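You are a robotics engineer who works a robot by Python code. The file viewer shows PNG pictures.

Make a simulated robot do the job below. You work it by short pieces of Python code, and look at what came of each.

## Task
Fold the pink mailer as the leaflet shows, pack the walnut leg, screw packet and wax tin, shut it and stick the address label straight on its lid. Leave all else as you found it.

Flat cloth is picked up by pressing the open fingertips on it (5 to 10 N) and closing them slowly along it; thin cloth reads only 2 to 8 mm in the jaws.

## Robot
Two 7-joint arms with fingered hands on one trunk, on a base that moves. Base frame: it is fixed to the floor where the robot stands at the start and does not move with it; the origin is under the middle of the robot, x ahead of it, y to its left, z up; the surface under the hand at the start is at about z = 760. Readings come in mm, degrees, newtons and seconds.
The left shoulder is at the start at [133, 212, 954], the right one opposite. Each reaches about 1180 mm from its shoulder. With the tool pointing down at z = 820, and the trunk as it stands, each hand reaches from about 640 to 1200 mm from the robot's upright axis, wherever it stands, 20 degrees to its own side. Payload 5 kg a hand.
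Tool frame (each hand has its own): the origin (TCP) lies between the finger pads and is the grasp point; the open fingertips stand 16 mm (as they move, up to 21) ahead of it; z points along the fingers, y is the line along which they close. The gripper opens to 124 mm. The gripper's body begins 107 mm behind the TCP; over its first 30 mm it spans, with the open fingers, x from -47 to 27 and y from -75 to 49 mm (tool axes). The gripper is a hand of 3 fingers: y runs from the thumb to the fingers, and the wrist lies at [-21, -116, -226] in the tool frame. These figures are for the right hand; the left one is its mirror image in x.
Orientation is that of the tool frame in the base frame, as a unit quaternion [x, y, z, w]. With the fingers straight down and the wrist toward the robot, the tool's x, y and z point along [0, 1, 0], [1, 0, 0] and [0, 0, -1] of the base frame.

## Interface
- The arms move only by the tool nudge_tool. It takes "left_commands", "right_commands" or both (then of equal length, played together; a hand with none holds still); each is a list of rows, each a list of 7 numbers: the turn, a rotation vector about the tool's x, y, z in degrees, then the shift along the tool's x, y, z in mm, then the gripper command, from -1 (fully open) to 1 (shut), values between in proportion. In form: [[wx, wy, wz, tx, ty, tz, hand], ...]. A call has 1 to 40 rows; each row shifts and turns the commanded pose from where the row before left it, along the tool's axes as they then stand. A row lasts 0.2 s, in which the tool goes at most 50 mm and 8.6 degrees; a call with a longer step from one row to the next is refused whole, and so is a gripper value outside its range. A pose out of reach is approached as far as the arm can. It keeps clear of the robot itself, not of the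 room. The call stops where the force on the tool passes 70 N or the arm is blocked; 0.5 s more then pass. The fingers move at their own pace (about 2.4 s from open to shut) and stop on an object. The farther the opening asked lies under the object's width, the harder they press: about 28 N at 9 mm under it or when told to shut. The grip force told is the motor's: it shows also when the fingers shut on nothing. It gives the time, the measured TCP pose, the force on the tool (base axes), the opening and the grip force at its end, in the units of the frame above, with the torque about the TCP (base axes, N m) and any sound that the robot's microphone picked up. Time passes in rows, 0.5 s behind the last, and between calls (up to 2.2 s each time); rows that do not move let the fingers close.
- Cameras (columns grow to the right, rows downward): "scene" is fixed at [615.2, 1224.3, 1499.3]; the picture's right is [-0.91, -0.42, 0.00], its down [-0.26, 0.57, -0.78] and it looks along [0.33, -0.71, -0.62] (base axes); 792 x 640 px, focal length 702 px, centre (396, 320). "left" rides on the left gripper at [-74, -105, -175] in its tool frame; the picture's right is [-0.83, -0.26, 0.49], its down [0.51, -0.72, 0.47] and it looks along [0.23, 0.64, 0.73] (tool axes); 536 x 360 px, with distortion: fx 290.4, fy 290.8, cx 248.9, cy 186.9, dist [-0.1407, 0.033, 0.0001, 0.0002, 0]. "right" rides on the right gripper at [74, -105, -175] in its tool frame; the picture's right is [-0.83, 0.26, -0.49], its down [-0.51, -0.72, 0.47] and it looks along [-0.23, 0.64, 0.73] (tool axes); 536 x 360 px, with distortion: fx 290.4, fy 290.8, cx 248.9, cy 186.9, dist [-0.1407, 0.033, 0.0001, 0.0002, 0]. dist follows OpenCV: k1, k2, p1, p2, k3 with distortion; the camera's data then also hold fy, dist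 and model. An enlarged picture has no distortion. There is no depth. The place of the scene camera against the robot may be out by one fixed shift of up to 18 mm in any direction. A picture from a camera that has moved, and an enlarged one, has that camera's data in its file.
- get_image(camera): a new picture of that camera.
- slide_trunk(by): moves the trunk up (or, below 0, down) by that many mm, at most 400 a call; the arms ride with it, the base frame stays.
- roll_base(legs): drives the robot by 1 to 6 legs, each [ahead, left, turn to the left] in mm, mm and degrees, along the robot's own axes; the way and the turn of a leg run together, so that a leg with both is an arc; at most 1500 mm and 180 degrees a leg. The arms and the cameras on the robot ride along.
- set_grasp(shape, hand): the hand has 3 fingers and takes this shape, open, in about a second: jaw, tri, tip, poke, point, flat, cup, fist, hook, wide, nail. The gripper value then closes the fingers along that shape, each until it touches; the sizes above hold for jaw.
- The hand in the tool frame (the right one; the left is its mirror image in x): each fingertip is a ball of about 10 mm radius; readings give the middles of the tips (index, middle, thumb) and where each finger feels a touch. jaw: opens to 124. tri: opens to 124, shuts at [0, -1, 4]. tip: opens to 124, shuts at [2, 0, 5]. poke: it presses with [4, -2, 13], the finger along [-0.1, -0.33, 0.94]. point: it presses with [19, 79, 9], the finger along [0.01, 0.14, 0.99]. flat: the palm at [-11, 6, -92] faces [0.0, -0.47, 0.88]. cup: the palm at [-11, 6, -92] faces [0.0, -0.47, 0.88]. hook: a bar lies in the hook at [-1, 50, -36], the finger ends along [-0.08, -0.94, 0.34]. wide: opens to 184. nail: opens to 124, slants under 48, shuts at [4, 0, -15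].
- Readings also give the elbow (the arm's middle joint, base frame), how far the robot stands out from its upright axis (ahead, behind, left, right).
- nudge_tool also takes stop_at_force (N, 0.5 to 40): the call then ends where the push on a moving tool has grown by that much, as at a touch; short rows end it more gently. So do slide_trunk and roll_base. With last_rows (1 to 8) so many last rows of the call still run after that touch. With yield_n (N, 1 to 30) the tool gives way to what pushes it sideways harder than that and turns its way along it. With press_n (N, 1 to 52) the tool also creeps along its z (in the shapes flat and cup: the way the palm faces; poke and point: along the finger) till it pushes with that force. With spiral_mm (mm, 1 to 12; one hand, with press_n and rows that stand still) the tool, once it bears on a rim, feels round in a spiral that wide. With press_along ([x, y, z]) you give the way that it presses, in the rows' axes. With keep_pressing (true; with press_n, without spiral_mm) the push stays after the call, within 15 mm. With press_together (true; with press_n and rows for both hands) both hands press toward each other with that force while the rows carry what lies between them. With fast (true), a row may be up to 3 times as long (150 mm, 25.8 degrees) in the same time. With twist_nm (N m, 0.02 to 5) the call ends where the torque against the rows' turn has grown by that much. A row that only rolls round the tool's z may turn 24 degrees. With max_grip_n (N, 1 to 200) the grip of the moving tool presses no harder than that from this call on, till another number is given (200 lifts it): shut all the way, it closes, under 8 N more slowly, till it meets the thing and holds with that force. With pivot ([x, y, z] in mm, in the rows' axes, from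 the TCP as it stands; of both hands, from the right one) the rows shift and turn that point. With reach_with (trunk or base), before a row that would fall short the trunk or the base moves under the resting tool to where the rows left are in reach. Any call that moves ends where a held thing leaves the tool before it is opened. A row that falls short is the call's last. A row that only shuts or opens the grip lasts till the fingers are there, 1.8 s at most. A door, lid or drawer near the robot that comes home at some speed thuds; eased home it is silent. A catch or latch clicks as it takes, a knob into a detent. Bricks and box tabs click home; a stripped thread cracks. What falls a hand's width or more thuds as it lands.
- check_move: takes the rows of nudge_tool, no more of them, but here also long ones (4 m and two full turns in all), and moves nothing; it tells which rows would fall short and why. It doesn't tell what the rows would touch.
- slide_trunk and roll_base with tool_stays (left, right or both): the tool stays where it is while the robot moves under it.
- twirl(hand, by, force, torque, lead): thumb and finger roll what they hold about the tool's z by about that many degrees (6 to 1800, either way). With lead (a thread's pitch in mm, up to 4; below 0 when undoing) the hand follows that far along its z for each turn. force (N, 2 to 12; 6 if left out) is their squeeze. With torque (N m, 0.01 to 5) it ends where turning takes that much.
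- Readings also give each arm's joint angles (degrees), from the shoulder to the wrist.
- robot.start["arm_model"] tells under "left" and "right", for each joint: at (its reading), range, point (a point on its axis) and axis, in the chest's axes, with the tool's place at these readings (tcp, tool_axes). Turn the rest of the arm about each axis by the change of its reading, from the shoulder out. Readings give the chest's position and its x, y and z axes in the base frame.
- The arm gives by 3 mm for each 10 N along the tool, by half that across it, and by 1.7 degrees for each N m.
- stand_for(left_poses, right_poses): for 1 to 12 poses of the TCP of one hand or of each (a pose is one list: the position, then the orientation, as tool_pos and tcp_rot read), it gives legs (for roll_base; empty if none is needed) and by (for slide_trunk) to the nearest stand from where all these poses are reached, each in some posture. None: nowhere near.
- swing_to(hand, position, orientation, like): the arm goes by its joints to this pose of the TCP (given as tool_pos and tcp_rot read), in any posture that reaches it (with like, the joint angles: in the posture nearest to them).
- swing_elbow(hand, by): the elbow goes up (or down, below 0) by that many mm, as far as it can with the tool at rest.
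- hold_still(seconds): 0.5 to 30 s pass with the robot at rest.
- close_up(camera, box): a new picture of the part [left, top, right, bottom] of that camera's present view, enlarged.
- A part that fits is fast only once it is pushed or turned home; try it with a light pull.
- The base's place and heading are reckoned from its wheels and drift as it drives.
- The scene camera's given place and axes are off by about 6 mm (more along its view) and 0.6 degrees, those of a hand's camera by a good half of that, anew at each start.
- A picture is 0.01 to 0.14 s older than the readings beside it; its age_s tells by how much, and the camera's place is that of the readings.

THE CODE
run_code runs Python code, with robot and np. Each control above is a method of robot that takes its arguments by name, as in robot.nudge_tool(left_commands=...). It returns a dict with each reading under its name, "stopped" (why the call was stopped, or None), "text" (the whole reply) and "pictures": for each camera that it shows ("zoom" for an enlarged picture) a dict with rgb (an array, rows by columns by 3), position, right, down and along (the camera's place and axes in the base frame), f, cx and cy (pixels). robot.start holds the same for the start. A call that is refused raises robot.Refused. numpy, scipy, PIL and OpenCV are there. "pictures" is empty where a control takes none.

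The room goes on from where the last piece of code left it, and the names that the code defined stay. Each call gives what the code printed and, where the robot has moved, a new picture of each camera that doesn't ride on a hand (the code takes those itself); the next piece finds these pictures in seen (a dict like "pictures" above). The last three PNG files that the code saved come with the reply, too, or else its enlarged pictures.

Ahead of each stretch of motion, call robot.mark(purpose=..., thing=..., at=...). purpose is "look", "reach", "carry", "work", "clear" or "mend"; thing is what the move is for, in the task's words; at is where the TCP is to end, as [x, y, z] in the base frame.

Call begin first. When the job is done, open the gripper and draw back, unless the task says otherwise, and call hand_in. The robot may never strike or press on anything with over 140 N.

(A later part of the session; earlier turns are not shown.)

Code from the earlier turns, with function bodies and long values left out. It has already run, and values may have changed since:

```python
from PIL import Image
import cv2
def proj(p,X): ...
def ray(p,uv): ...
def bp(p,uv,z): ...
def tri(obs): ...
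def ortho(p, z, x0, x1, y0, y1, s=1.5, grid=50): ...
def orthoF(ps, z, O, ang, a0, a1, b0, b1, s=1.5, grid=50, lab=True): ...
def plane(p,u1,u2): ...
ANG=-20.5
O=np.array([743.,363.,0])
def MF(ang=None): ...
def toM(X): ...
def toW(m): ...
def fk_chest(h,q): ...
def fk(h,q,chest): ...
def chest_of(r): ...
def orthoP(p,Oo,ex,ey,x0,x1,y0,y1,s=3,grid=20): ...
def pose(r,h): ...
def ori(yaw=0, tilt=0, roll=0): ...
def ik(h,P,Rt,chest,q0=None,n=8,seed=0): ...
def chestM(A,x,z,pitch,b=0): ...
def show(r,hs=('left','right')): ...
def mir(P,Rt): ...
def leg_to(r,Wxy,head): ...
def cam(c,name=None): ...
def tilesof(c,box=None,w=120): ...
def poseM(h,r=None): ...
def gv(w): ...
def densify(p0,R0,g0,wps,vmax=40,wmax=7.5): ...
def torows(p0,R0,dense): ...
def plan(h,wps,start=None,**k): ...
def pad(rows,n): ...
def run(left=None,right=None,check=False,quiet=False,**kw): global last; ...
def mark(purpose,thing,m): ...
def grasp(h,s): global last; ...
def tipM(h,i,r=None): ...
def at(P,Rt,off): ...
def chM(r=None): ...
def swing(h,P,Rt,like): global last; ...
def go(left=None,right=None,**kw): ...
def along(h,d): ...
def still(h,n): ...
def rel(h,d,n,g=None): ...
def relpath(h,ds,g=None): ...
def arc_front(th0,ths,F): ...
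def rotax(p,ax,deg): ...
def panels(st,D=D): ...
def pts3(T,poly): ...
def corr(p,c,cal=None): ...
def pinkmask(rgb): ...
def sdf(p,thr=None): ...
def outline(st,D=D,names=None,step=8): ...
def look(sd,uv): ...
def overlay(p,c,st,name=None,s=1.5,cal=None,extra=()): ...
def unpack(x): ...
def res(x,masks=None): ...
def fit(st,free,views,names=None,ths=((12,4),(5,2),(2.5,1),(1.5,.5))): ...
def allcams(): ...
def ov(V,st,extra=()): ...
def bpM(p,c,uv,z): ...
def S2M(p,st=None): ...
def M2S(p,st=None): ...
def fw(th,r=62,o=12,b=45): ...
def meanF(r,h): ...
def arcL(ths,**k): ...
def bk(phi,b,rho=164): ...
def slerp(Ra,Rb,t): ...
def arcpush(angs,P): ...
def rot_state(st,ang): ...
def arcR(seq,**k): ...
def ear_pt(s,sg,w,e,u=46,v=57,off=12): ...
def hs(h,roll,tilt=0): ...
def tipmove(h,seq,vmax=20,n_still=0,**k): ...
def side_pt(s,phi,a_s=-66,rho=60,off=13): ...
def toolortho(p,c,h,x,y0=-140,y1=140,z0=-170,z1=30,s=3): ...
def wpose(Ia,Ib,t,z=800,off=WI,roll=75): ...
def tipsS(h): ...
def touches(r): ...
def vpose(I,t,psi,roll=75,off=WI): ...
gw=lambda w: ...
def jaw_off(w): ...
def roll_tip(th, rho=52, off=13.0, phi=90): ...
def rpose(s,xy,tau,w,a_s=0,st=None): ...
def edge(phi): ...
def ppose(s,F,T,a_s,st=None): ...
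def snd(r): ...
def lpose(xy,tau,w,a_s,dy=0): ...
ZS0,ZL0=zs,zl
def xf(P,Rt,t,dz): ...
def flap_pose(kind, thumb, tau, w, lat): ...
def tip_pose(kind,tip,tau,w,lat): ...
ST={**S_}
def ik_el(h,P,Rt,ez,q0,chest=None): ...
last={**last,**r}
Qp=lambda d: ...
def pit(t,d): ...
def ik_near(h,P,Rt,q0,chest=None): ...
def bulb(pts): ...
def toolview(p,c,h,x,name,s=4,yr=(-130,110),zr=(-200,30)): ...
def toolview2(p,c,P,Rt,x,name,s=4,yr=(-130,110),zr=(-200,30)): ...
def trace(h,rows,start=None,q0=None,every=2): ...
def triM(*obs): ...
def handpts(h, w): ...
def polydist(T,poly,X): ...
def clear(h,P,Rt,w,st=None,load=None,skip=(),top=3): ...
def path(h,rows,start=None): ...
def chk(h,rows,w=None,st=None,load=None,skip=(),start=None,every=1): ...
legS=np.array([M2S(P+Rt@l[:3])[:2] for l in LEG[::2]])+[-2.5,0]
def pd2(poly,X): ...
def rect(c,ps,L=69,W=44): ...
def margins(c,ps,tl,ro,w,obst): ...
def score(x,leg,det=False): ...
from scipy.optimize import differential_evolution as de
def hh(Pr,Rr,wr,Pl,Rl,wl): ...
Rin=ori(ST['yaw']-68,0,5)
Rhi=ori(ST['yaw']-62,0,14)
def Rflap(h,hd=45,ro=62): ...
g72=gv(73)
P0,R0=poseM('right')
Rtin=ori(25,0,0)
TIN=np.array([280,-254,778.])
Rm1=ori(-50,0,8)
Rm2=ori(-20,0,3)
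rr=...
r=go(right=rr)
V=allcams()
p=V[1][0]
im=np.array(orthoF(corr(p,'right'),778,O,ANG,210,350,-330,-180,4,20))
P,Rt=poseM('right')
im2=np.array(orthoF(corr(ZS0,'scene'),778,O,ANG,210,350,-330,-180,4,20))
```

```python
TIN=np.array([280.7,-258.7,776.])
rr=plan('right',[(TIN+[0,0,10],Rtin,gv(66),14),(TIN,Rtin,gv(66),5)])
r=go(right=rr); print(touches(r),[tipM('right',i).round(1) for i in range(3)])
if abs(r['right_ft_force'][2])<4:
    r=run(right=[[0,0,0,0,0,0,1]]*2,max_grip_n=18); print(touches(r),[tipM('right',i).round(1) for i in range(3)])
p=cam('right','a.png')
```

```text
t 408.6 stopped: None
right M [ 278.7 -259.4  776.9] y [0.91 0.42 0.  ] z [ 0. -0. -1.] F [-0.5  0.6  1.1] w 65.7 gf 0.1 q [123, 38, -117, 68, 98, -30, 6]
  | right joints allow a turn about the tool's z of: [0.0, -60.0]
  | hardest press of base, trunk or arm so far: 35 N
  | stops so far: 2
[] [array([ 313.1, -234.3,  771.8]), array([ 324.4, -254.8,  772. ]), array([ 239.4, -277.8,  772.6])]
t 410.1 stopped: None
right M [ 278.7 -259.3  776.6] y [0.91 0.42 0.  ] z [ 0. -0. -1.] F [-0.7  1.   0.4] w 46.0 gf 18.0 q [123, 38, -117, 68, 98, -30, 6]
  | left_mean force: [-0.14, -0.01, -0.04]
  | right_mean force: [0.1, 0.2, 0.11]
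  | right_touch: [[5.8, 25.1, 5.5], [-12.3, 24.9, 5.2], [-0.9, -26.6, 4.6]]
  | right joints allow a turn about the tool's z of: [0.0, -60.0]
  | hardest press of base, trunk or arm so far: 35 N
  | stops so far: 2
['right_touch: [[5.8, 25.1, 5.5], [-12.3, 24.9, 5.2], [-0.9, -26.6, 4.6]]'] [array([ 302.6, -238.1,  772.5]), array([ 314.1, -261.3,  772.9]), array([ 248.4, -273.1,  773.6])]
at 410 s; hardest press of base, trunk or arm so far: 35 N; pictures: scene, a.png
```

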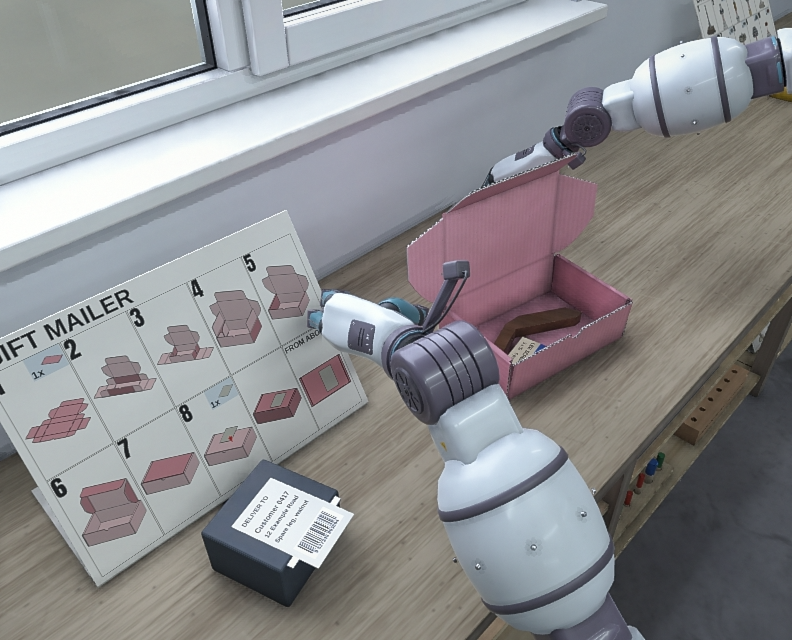

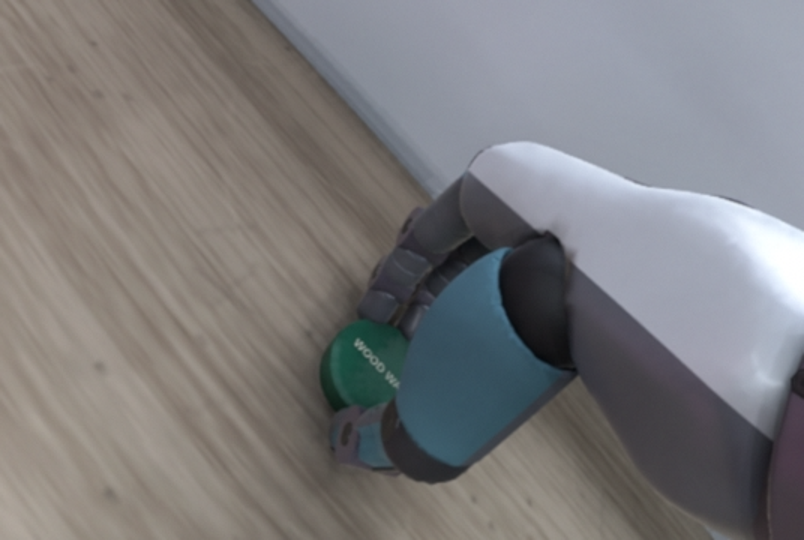

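```python
leg=legS+[2,0]; pk=rect(np.array([-35.,41.]),-68)
def sc2(x,det=False):
    ct=x[:2]; m=margins(ct,x[2],0,0,53,[leg,pk])+[pd2(leg,[ct])[0]-26.5,pd2(pk,[ct])[0]-26.5,ct[0]-26.5+74]
    if det: print(np.round(m))
    return -min(m)
s=de(sc2,[(-55,20),(-70,-20),(30,110)],maxiter=40,popsize=12,seed=1,polish=False); print(s.x.round(1)); sc2(s.x,True)
P0,R0=poseM('right')
TINL=np.array([[-2+26.5*np.cos(t),26.5*np.sin(t),z,0] for t in np.linspace(0,2*np.pi,12,endpoint=False) for z in (2,16.5)])
TS=np.array([s.x[0],s.x[1]]); Rin=ori(ST['yaw']+s.x[2])
rr=plan('right',[(P0+[0,0,14],R0,1,8),(P0+[-35,-12,50],R0,1,25),(np.array([110,-300,862.]),slerp(R0,Rin,.4),1,45),(S2M([-30,-225,878]),slerp(R0,Rin,.85),1,45),(S2M([-46,-120,880]),Rin,1,40),(S2M([TS[0],TS[1]+2,868]),Rin,1,28),(S2M([*TS,815]),Rin,1,20)])
chk('right',rr,w=46,load=TINL)
print(clear('right',S2M([*TS,779]),Rin,53,load=TINL,top=6))
print(robot.check_move(right_commands=rr)['text'])
```

```text
[-42.  -53.5  65.4]
[101.   4.   4.  74.   4.   4.   7.  28.   5.]
0 [ 272. -204.  784.] [(70, 'dR', 'cam'), (78, 'lid', 'cam'), (87, 'roomwall', 'middle1')] bulb 330 
1 [ 272. -204.  791.] [(70, 'dR', 'cam'), (78, 'lid', 'cam'), (85, 't', 'cam')] bulb 336 
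2 [ 261. -210.  803.] [(65, 'dR', 'cam'), (78, 'lid', 'cam'), (83, 't', 'cam')] bulb 347 
3 [ 250. -216.  815.] [(62, 'dR', 'cam'), (80, 'lid', 'cam'), (84, 't', 'cam')] bulb 358 
4 [ 239. -222.  827.] [(62, 'dR', 'cam'), (84, 'lid', 'cam'), (87, 't', 'cam')] bulb 369 
5 [ 208. -235.  835.] [(65, 'dR', 'cam'), (103, 'lid', 'cam'), (105, 't', 'cam')] bulb 376 
6 [ 176. -248.  844.] [(81, 'dR', 'cam'), (126, 't', 'cam'), (127, 'lid', 'palm')] bulb 383 
7 [ 144. -261.  853.] [(103, 'dR', 'palm'), (116, 'lid', 'palm'), (122, 'ekR', 'indextip')] bulb 388 
8 [ 113. -274.  862.] [(87, 'dR', 'palm'), (112, 'lid', 'index1'), (116, 'k', 'index2')] bulb 393 
9 [  77. -262.  866.] [(53, 'dR', 'palm'), (85, 'lid', 'index1'), (93, 'oR', 'index2')] bulb 395 
10 [  41. -250.  870.] [(22, 'dR', 'index1'), (71, 'lid', 'index1'), (81, 'oR', 'index2')] bulb 397 
11 [   6. -237.  874.] [(11, 'dR', 'index1'), (72, 'oR', 'index2'), (76, 'ekR', 'index2')] bulb 399 
12 [ -30. -225.  878.] [(25, 'dR', 'middle1'), (63, 'oR', 'indextip'), (68, 'efR', 'indextip')] bulb 402 
13 [ -35. -190.  879.] [(35, 'oR', 'indextip'), (36, 'dR', 'middle2'), (39, 'efR', 'indextip')] bulb 405 
14 [ -41. -155.  879.] [(22, 'oR', 'load'), (23, 'iR', 'indextip'), (26, 'efR', 'load')] bulb 408 
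15 [ -46. -120.  880.] [(22, 'iR', 'load'), (22, 'oR', 'load'), (26, 'efR', 'load')] bulb 410 
16 [-45. -97. 876.] [(18, 'iR', 'load'), (18, 'oR', 'load'), (22, 'efR', 'load')] bulb 408 
17 [-43. -74. 872.] [(21, 'iR', 'thumbtip'), (22, 'f', 'load'), (24, 'oR', 'thumbtip')] bulb 406 
18 [-42. -51. 868.] [(21, 'f', 'load'), (33, 'iR', 'thumbtip'), (39, 'oR', 'thumbtip')] bulb 404 
19 [-42. -52. 850.] [(16, 'f', 'load'), (24, 'iR', 'thumbtip'), (30, 'oR', 'thumbtip')] bulb 389 
20 [-42. -53. 833.] [(14, 'f', 'thumbtip'), (15, 'iR', 'thumb2'), (20, 'oR', 'thumb2')] bulb 375 
21 [-42. -53. 815.] [(9, 'iR', 'thumb2'), (10, 'f', 'thumb2'), (14, 'efR', 'thumb2')] bulb 361 
[(-1, 'base', 'load'), (2, 'iR', 'thumb1'), (4, 'f', 'thumb1'), (8, 'efR', 'thumb2'), (8, 'oR', 'thumb1'), (23, 'slot-1R', 'thumbtip')]
every row is in reach
right fingertips at the last pose, as now bent (base frame): [[743.0, 338.0, 812.0], [758.0, 318.0, 812.0], [695.0, 293.0, 814.0]]
at 410 s; hardest press of base, trunk or arm so far: 35 N; pictures: scene
```

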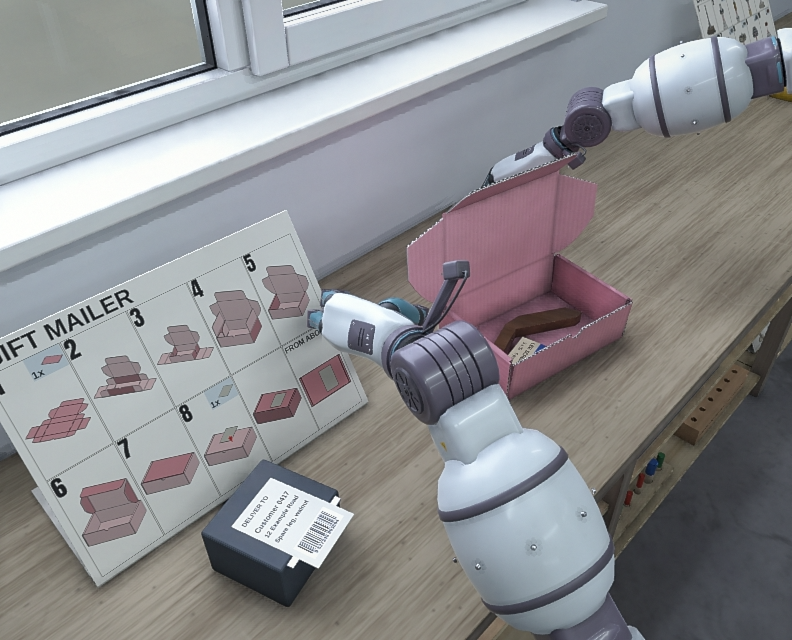

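```python
TS=np.array([-41,-50.])
rr=plan('right',[(P0+[0,0,14],R0,1,8),(P0+[-35,-14,50],R0,1,25),(np.array([110,-312,862.]),slerp(R0,Rin,.4),1,45),(S2M([-32,-250,878]),slerp(R0,Rin,.85),1,45),(S2M([-48,-130,882]),Rin,1,40),(S2M([TS[0],TS[1],870]),Rin,1,28),(S2M([*TS,815]),Rin,1,20)])
print(min(clear('right',P,Rt,46,load=TINL)[0] for P,Rt,_ in path('right',rr)[:-3]))
mark('carry','wax tin',S2M([*TS,779]))
r=go(right=rr); print(touches(r),toM(last['right_elbow']),M2S(poseM('right')[0]).round(1))
V=allcams()
P,Rt=poseM('right'); ex=[P+Rt@l[:3] for l in TINL]
overlay(V[1][0],'right',ST,'b.png',extra=ex)
zs=robot.close_up(camera='scene',box=[460,230,660,392])['pictures']['zoom']; overlay(zs,'scene',ST,'c.png',s=1.2)
im=np.array(orthoF(corr(V[1][0],'right'),779,toW([ST['a'],ST['b'],0]),ANG+ST['yaw'],-90,90,-130,130,3,20)); Image.fromarray(im).save('a.png')
```

```text
(20, 'iR', 'load')
t 415.2 stopped: None
right M [ 3.000e-01 -5.050e+01  8.155e+02] y [0.57 0.82 0.  ] z [-0.  0. -1.] F [ 0.1  0.6 -0.2] w 43.9 gf 18.0 q [131, 43, -119, 114, 72, -32, 25]
  | right_touch: [[6.1, 24.7, 6.4], [-13.0, 24.6, 4.9], [-0.8, -27.0, 3.4]]
  | right joints allow a turn about the tool's z of: [150.0, -10.0]
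  | hardest press of base, trunk or arm so far: 35 N
  | stops so far: 2
['right_touch: [[6.1, 24.7, 6.4], [-13.0, 24.6, 4.9], [-0.8, -27.0, 3.4]]'] [-224.31701963 -522.22910174 1219.3       ] [-39.7 -48.4 815.5]
at 415 s; hardest press of base, trunk or arm so far: 35 N; pictures: scene, b.png, c.png, a.png
```

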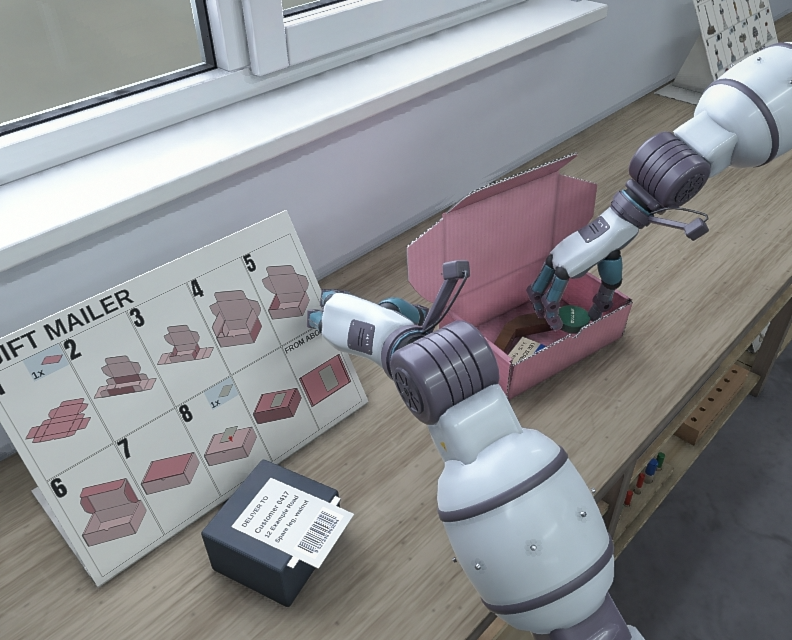

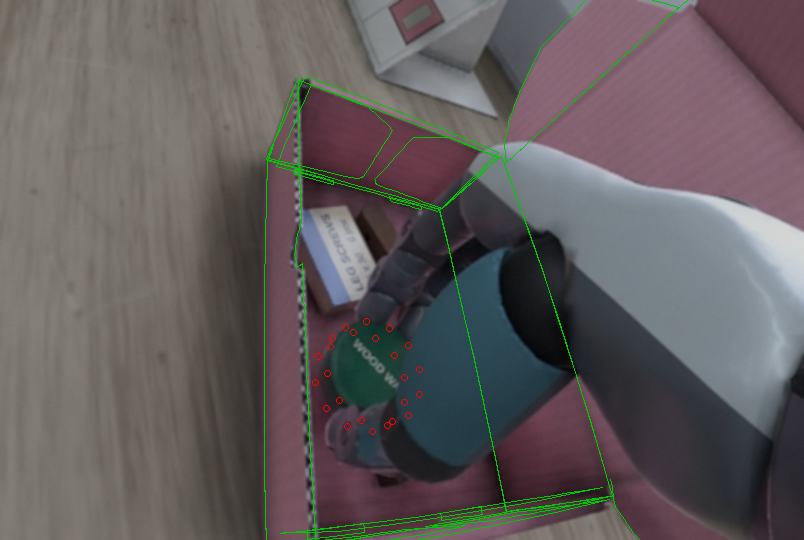

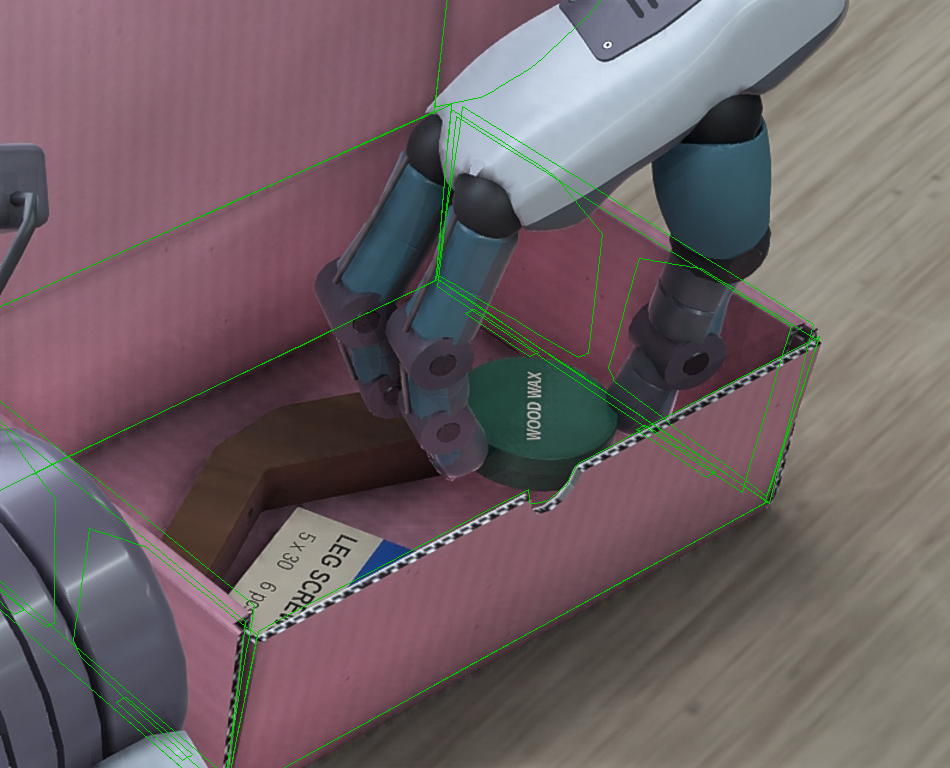

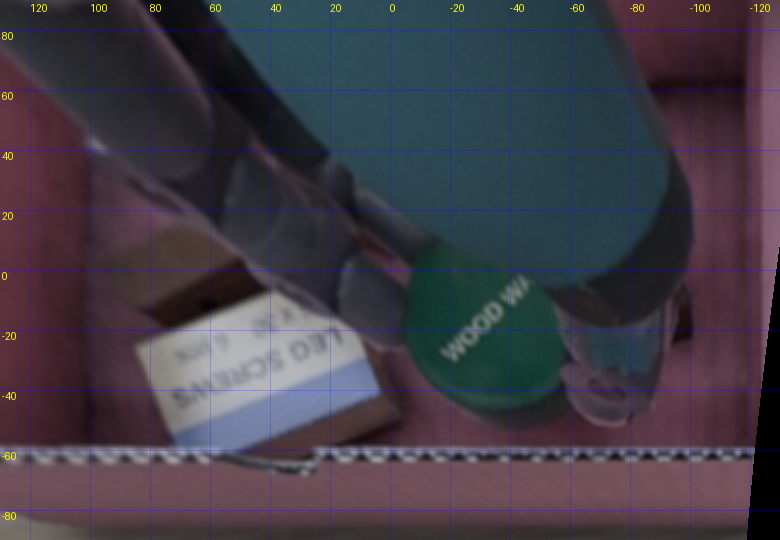

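```python
TS=np.array([-40,-47.])
rr=plan('right',[(S2M([*TS,790]),Rin,1,13),(S2M([*TS,780]),Rin,1,5)])
r=go(right=rr); print(touches(r),M2S(poseM('right')[0]).round(1))
if poseM('right')[0][2]<783:
    mark('work','mailer',poseM('right')[0])
    r=run(right=still('right',5),press_n=22,keep_pressing=True); print(touches(r),M2S(poseM('right')[0]).round(1),tipsS('right'))
V=allcams(); ov(V,ST)
```

```text
t 416.3 stopped: None
right M [-3.000e-01 -4.980e+01  7.806e+02] y [ 0.57  0.82 -0.  ] z [ 0. -0. -1.] F [0.3 0.4 0.4] w 43.0 gf 18.3 q [128, 43, -119, 112, 67, -31, 26]
  | right_touch: [[5.7, 24.1, 5.6], [-12.7, 25.1, 6.1], [-2.4, -26.1, 3.9]]
  | right joints allow a turn about the tool's z of: [150.0, -10.0]
  | hardest press of base, trunk or arm so far: 35 N
  | stops so far: 2
['right_touch: [[5.7, 24.1, 5.6], [-12.7, 25.1, 6.1], [-2.4, -26.1, 3.9]]'] [-40.4 -47.7 780.6]
t 417.5 stopped: None
right M [-6.000e-01 -4.870e+01  7.788e+02] y [0.57 0.82 0.  ] z [ 0.01 -0.   -1.  ] F [ 0.2 -2.4 22.2] w 44.4 gf 18.0 q [127, 43, -118, 112, 66, -31, 27]
  | left_mean force: [-0.17, -0.12, 0.04]
  | right_mean force: [-1.81, -1.06, 14.4]
  | right_still pressing with: 22
  | right_touch: [[5.8, 23.6, 5.6], [-12.4, 24.1, 5.7], [-0.2, -28.7, 5.8]]
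  | right joints allow a turn about the tool's z of: [150.0, -10.0]
  | hardest press of base, trunk or arm so far: 35 N
  | stops so far: 2
['right_touch: [[5.8, 23.6, 5.6], [-12.4, 24.1, 5.7], [-0.2, -28.7, 5.8]]'] [-40.9 -46.8 778.8] [[-35.7, -16.5, 773.4], [-14.2, -24.6, 774.3], [-56.0, -78.3, 776.1]]
at 418 s; hardest press of base, trunk or arm so far: 35 N; pictures: scene, a.png, b.png, c.png
```

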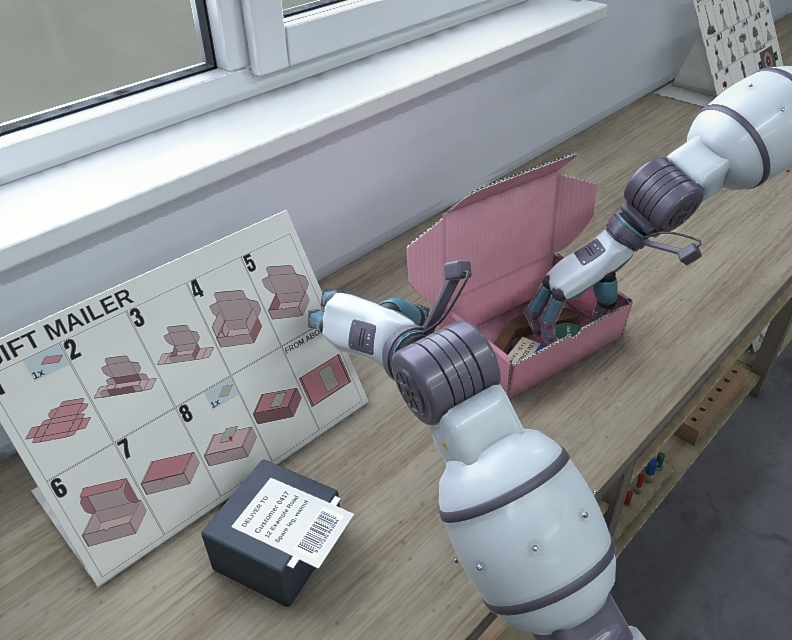

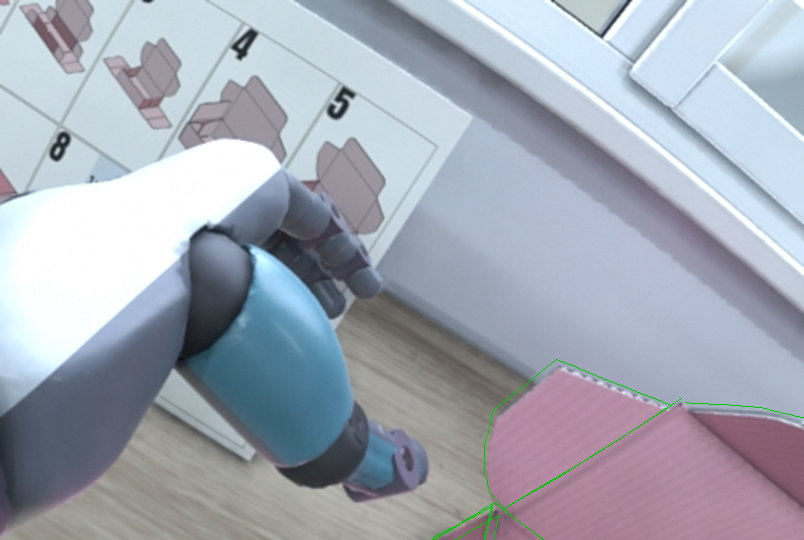

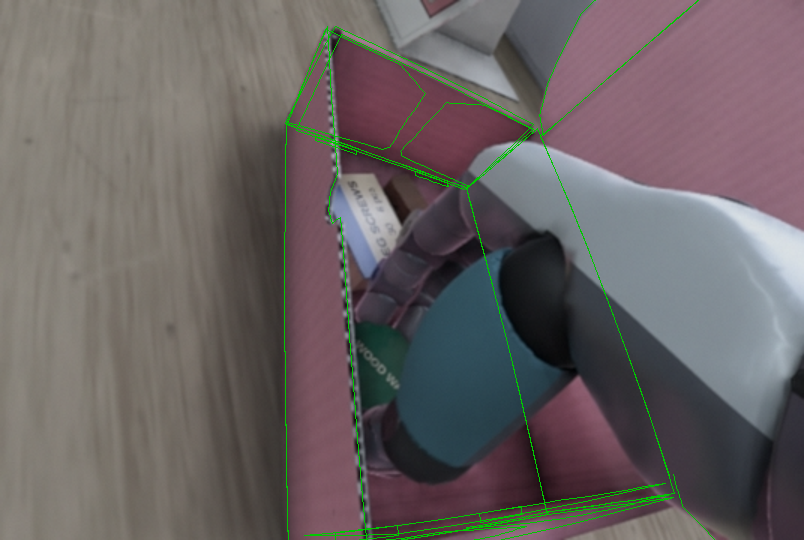

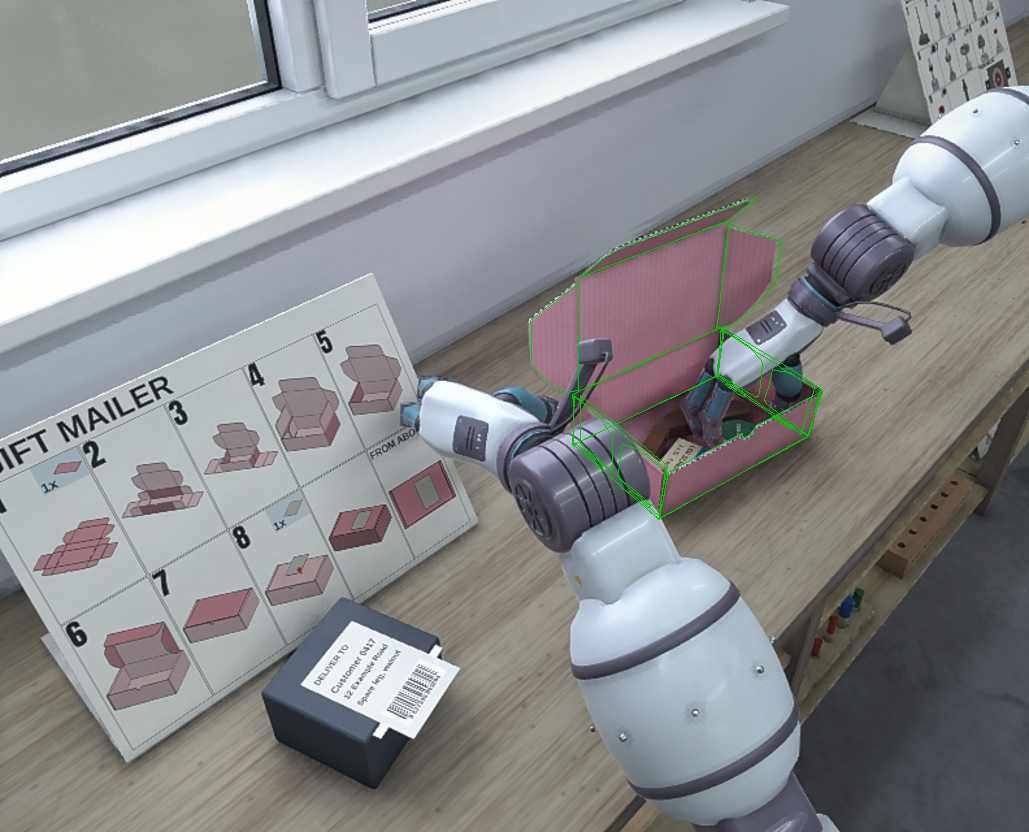

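```python
Rc=Rflap('left',43,60)
def lt(tip,Rt=None,w=80): Rt=Rc if Rt is None else Rt; return (at(S2M(tip),Rt,(16,w/2+9.5,5)),Rt,gv(w))
ll=plan('left',[lt([112,215,912])+(25,),lt([106,170,908])+(15,)])
n1=len(ll)
ll=plan('left',[lt([112,215,912])+(25,),lt([106,170,908])+(15,),lt([94,168,908])+(6,),lt([66,164,908])+(6,)])
chk('left',ll)
print([hh(*poseM('right'),44,P,Rt,80) for P,Rt,_ in path('left',ll)[-2:]])
mark('work','left dust flap of the mailer',lt([66,164,908])[0])
r=go(left=ll); print(touches(r),tipsS('left'),snd(r),r['right_ft_force'])
V=allcams()
s0=dict(ST); s0['dL']=25; s0['lid']=5
st=fit(s0,['a','b','yaw','lid','dL','dR','t'],V); ov(V,st)
```

```text
0 [ 35. 251. 935.] [(82, 'dL', 'thumbtip'), (118, 'oL', 'thumbtip'), (121, 'lid', 'thumbtip')] bulb 138 
1 [ 46. 233. 933.] [(66, 'dL', 'thumbtip'), (100, 'lid', 'thumbtip'), (105, 'oL', 'thumbtip')] bulb 134 
2 [ 57. 215. 931.] [(50, 'dL', 'indextip'), (80, 'lid', 'thumbtip'), (94, 'oL', 'thumbtip')] bulb 130 
3 [ 68. 197. 930.] [(36, 'dL', 'indextip'), (60, 'lid', 'thumbtip'), (84, 'oL', 'thumbtip')] bulb 127 
4 [ 78. 179. 928.] [(29, 'dL', 'indextip'), (41, 'lid', 'thumbtip'), (76, 't', 'thumbtip')] bulb 124 
5 [ 77. 167. 927.] [(21, 'dL', 'middletip'), (37, 'lid', 'thumbtip'), (75, 'iL', 'thumbtip')] bulb 123 
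6 [ 75. 156. 926.] [(13, 'dL', 'middletip'), (36, 'lid', 'thumbtip'), (73, 'iL', 'thumbtip')] bulb 122 
7 [ 74. 145. 925.] [(8, 'dL', 'middletip'), (37, 'lid', 'thumbtip'), (73, 'iL', 'thumbtip')] bulb 120 
8 [ 72. 134. 924.] [(4, 'dL', 'middle2'), (38, 'lid', 'thumbtip'), (74, 'iL', 'thumbtip')] bulb 119 
9 [ 68. 133. 924.] [(0, 'dL', 'middletip'), (39, 'lid', 'indextip'), (72, 't', 'indextip')] bulb 119 
10 [ 64. 132. 924.] [(-4, 'dL', 'middletip'), (37, 'lid', 'indextip'), (71, 'oL', 'middletip')] bulb 120 
11 [ 60. 132. 924.] [(-8, 'dL', 'middletip'), (35, 'lid', 'indextip'), (70, 'oL', 'middletip')] bulb 120 
12 [ 55. 131. 924.] [(-10, 'dL', 'middletip'), (33, 'lid', 'indextip'), (69, 'oL', 'middletip')] bulb 121 
13 [ 49. 130. 924.] [(-11, 'dL', 'indextip'), (31, 'lid', 'indextip'), (68, 'oL', 'middletip')] bulb 122 
14 [ 44. 129. 924.] [(-9, 'dL', 'indextip'), (30, 'lid', 'indextip'), (68, 'oL', 'middletip')] bulb 124 
15 [ 38. 128. 924.] [(-4, 'dL', 'indextip'), (30, 'lid', 'indextip'), (67, 'oL', 'middletip')] bulb 125 
16 [ 32. 128. 924.] [(2, 'dL', 'indextip'), (31, 'lid', 'indextip'), (67, 'oL', 'middletip')] bulb 127 
[(92, 'palm', 'thumbtip'), (90, 'palm', 'thumbtip')]
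t 421.3 stopped: None
left M [104.6 110.9 925.7] y [0.84 0.54 0.01] z [ 0.47 -0.73 -0.5 ] F [ 1.3  1.9 -1. ] w 80.1 gf 0.1 q [47, 13, -7, 121, 19, -67, 72]
  | left_touch: [[-9.9, 46.9, -27.6], [18.2, 43.4, 1.9], -]
  | right_still pressing with: 22
  | right_touch: [[5.4, 23.9, 6.3], [-13.1, 24.6, 5.4], [-0.9, -29.5, 5.6]]
  | left joints allow a turn about the tool's z of: [60.0, -60.0]
  | hardest press of base, trunk or arm so far: 35 N
  | stops so far: 2
['left_touch: [[-9.9, 46.9, -27.6], [18.2, 43.4, 1.9], -]', 'right_touch: [[5.4, 23.9, 6.3], [-13.1, 24.6, 5.4], [-0.9, -29.5, 5.6]]'] [[75.8, 157.2, 930.7], [68.4, 165.9, 911.2], [-1.2, 92.3, 923.4]] [] [-1.3, -1.0, 21.5]
fit {'a': 47.1, 'b': -7.0, 'yaw': -10.3, 'lid': 6.8, 'dL': 34.8, 'dR': 43.1, 't': 89.7} n 125 sd 0.77
at 421 s; hardest press of base, trunk or arm so far: 35 N; pictures: scene, a.png, b.png, c.png
```

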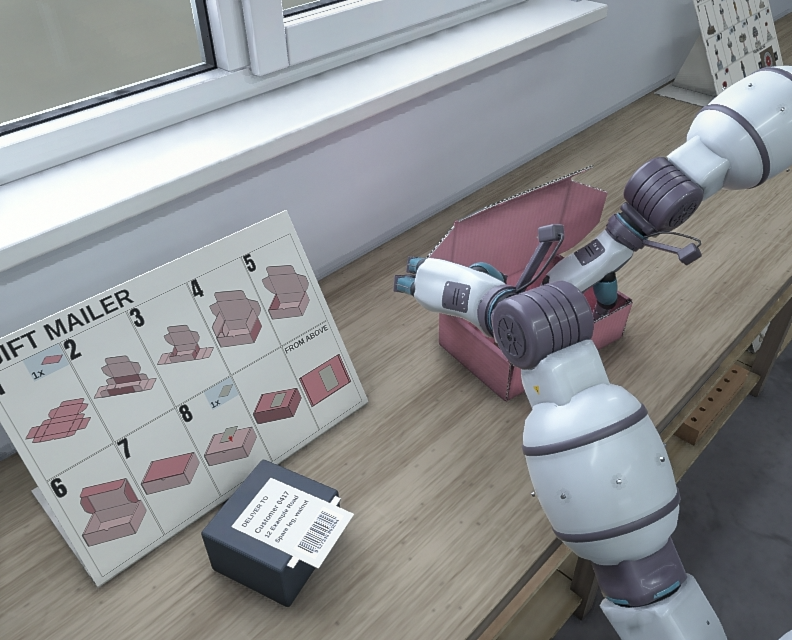

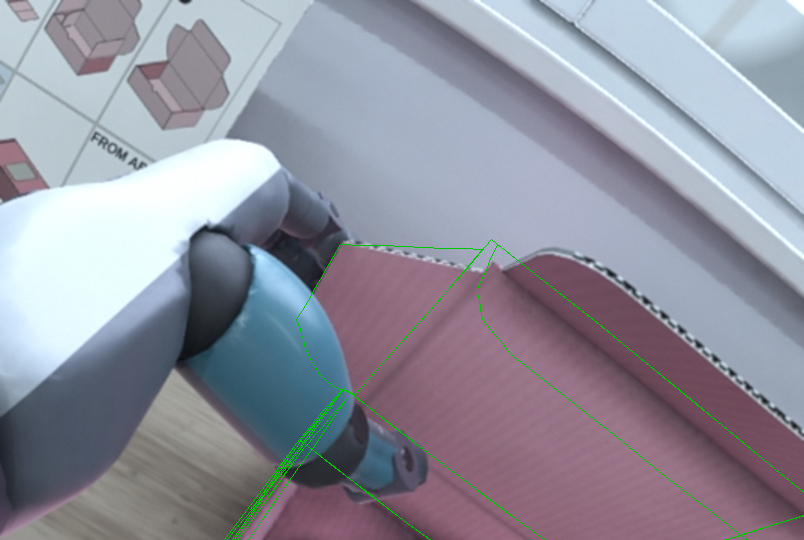

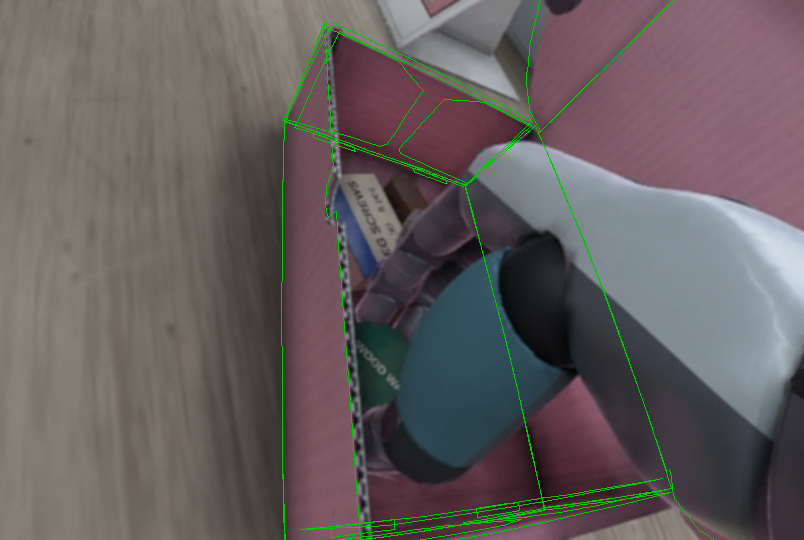

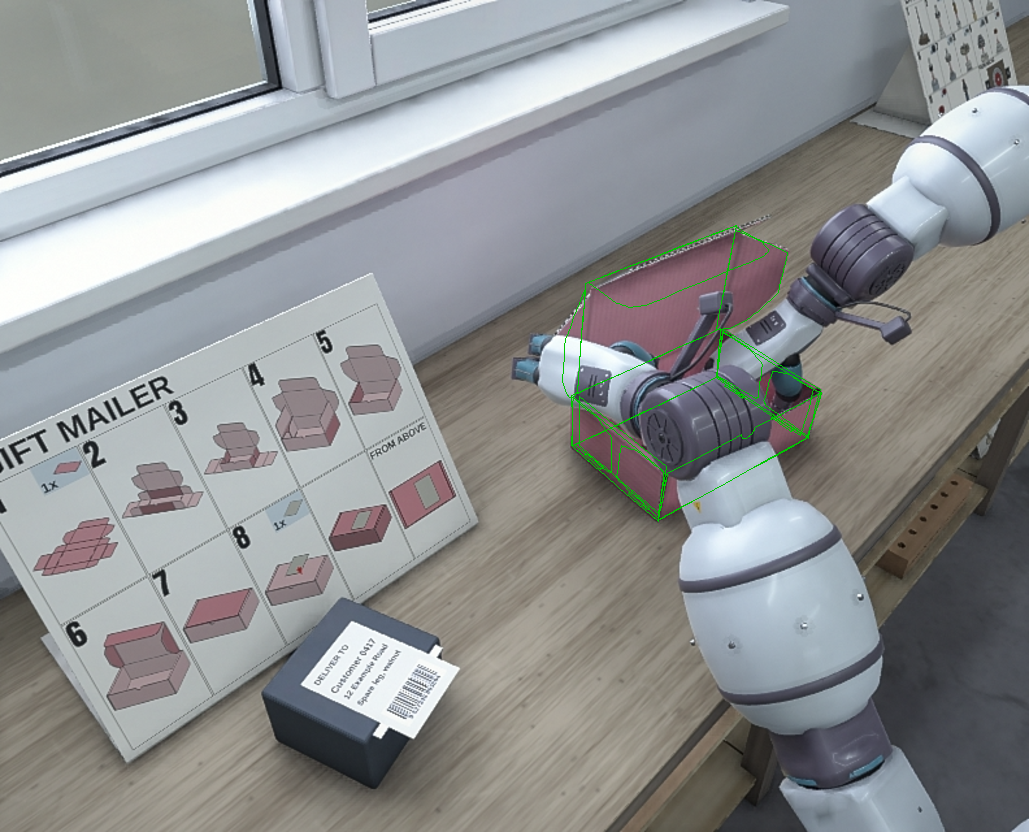

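```python
s0=dict(ST); s0.update(dL=20,lid=10,k=88)
st=fit(s0,['lid','dL','dR','k'],V,ths=((6,2),(3,1),(1.5,.5)))
ll=plan('left',[lt([48,156,908])+(6,),lt([30,144,906])+(6,)])
r=go(left=ll); print(touches(r),tipsS('left'),snd(r),r['right_ft_force'])
V=allcams()
s0.update(dL=55,lid=15)
st=fit(s0,['lid','dL','dR','k'],V); ov(V,st)
```

```text
fit {'lid': 10.3, 'dL': 24.9, 'dR': 27.2, 'k': 86.9} n 91 sd 0.89
t 423.4 stopped: None
left M [ 63.9  95.7 920.9] y [0.84 0.54 0.  ] z [ 0.47 -0.73 -0.49] F [ 3.3  1.7 -0.6] w 79.1 gf 0.1 q [43, 12, -7, 126, 17, -69, 72]
  | left_touch: [[-9.5, 43.2, 7.3], [15.4, 40.4, 7.4], -]
  | right_still pressing with: 22
  | right_touch: [[6.2, 24.3, 5.6], [-12.8, 24.5, 5.7], [-1.4, -28.6, 5.7]]
  | left joints allow a turn about the tool's z of: [340.0, -100.0]
  | hardest press of base, trunk or arm so far: 35 N
  | stops so far: 2
['left_touch: [[-9.5, 43.2, 7.3], [15.4, 40.4, 7.4], -]', 'right_touch: [[6.2, 24.3, 5.6], [-12.8, 24.5, 5.7], [-1.4, -28.6, 5.7]]'] [[40.0, 135.2, 926.0], [29.8, 142.3, 904.1], [-38.8, 70.3, 918.9]] [] [-2.4, -1.2, 21.5]
fit {'lid': 14.1, 'dL': 66.0, 'dR': 29.3, 'k': 86.8} n 111 sd 0.84
at 423 s; hardest press of base, trunk or arm so far: 35 N; pictures: scene, a.png, b.png, c.png
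```

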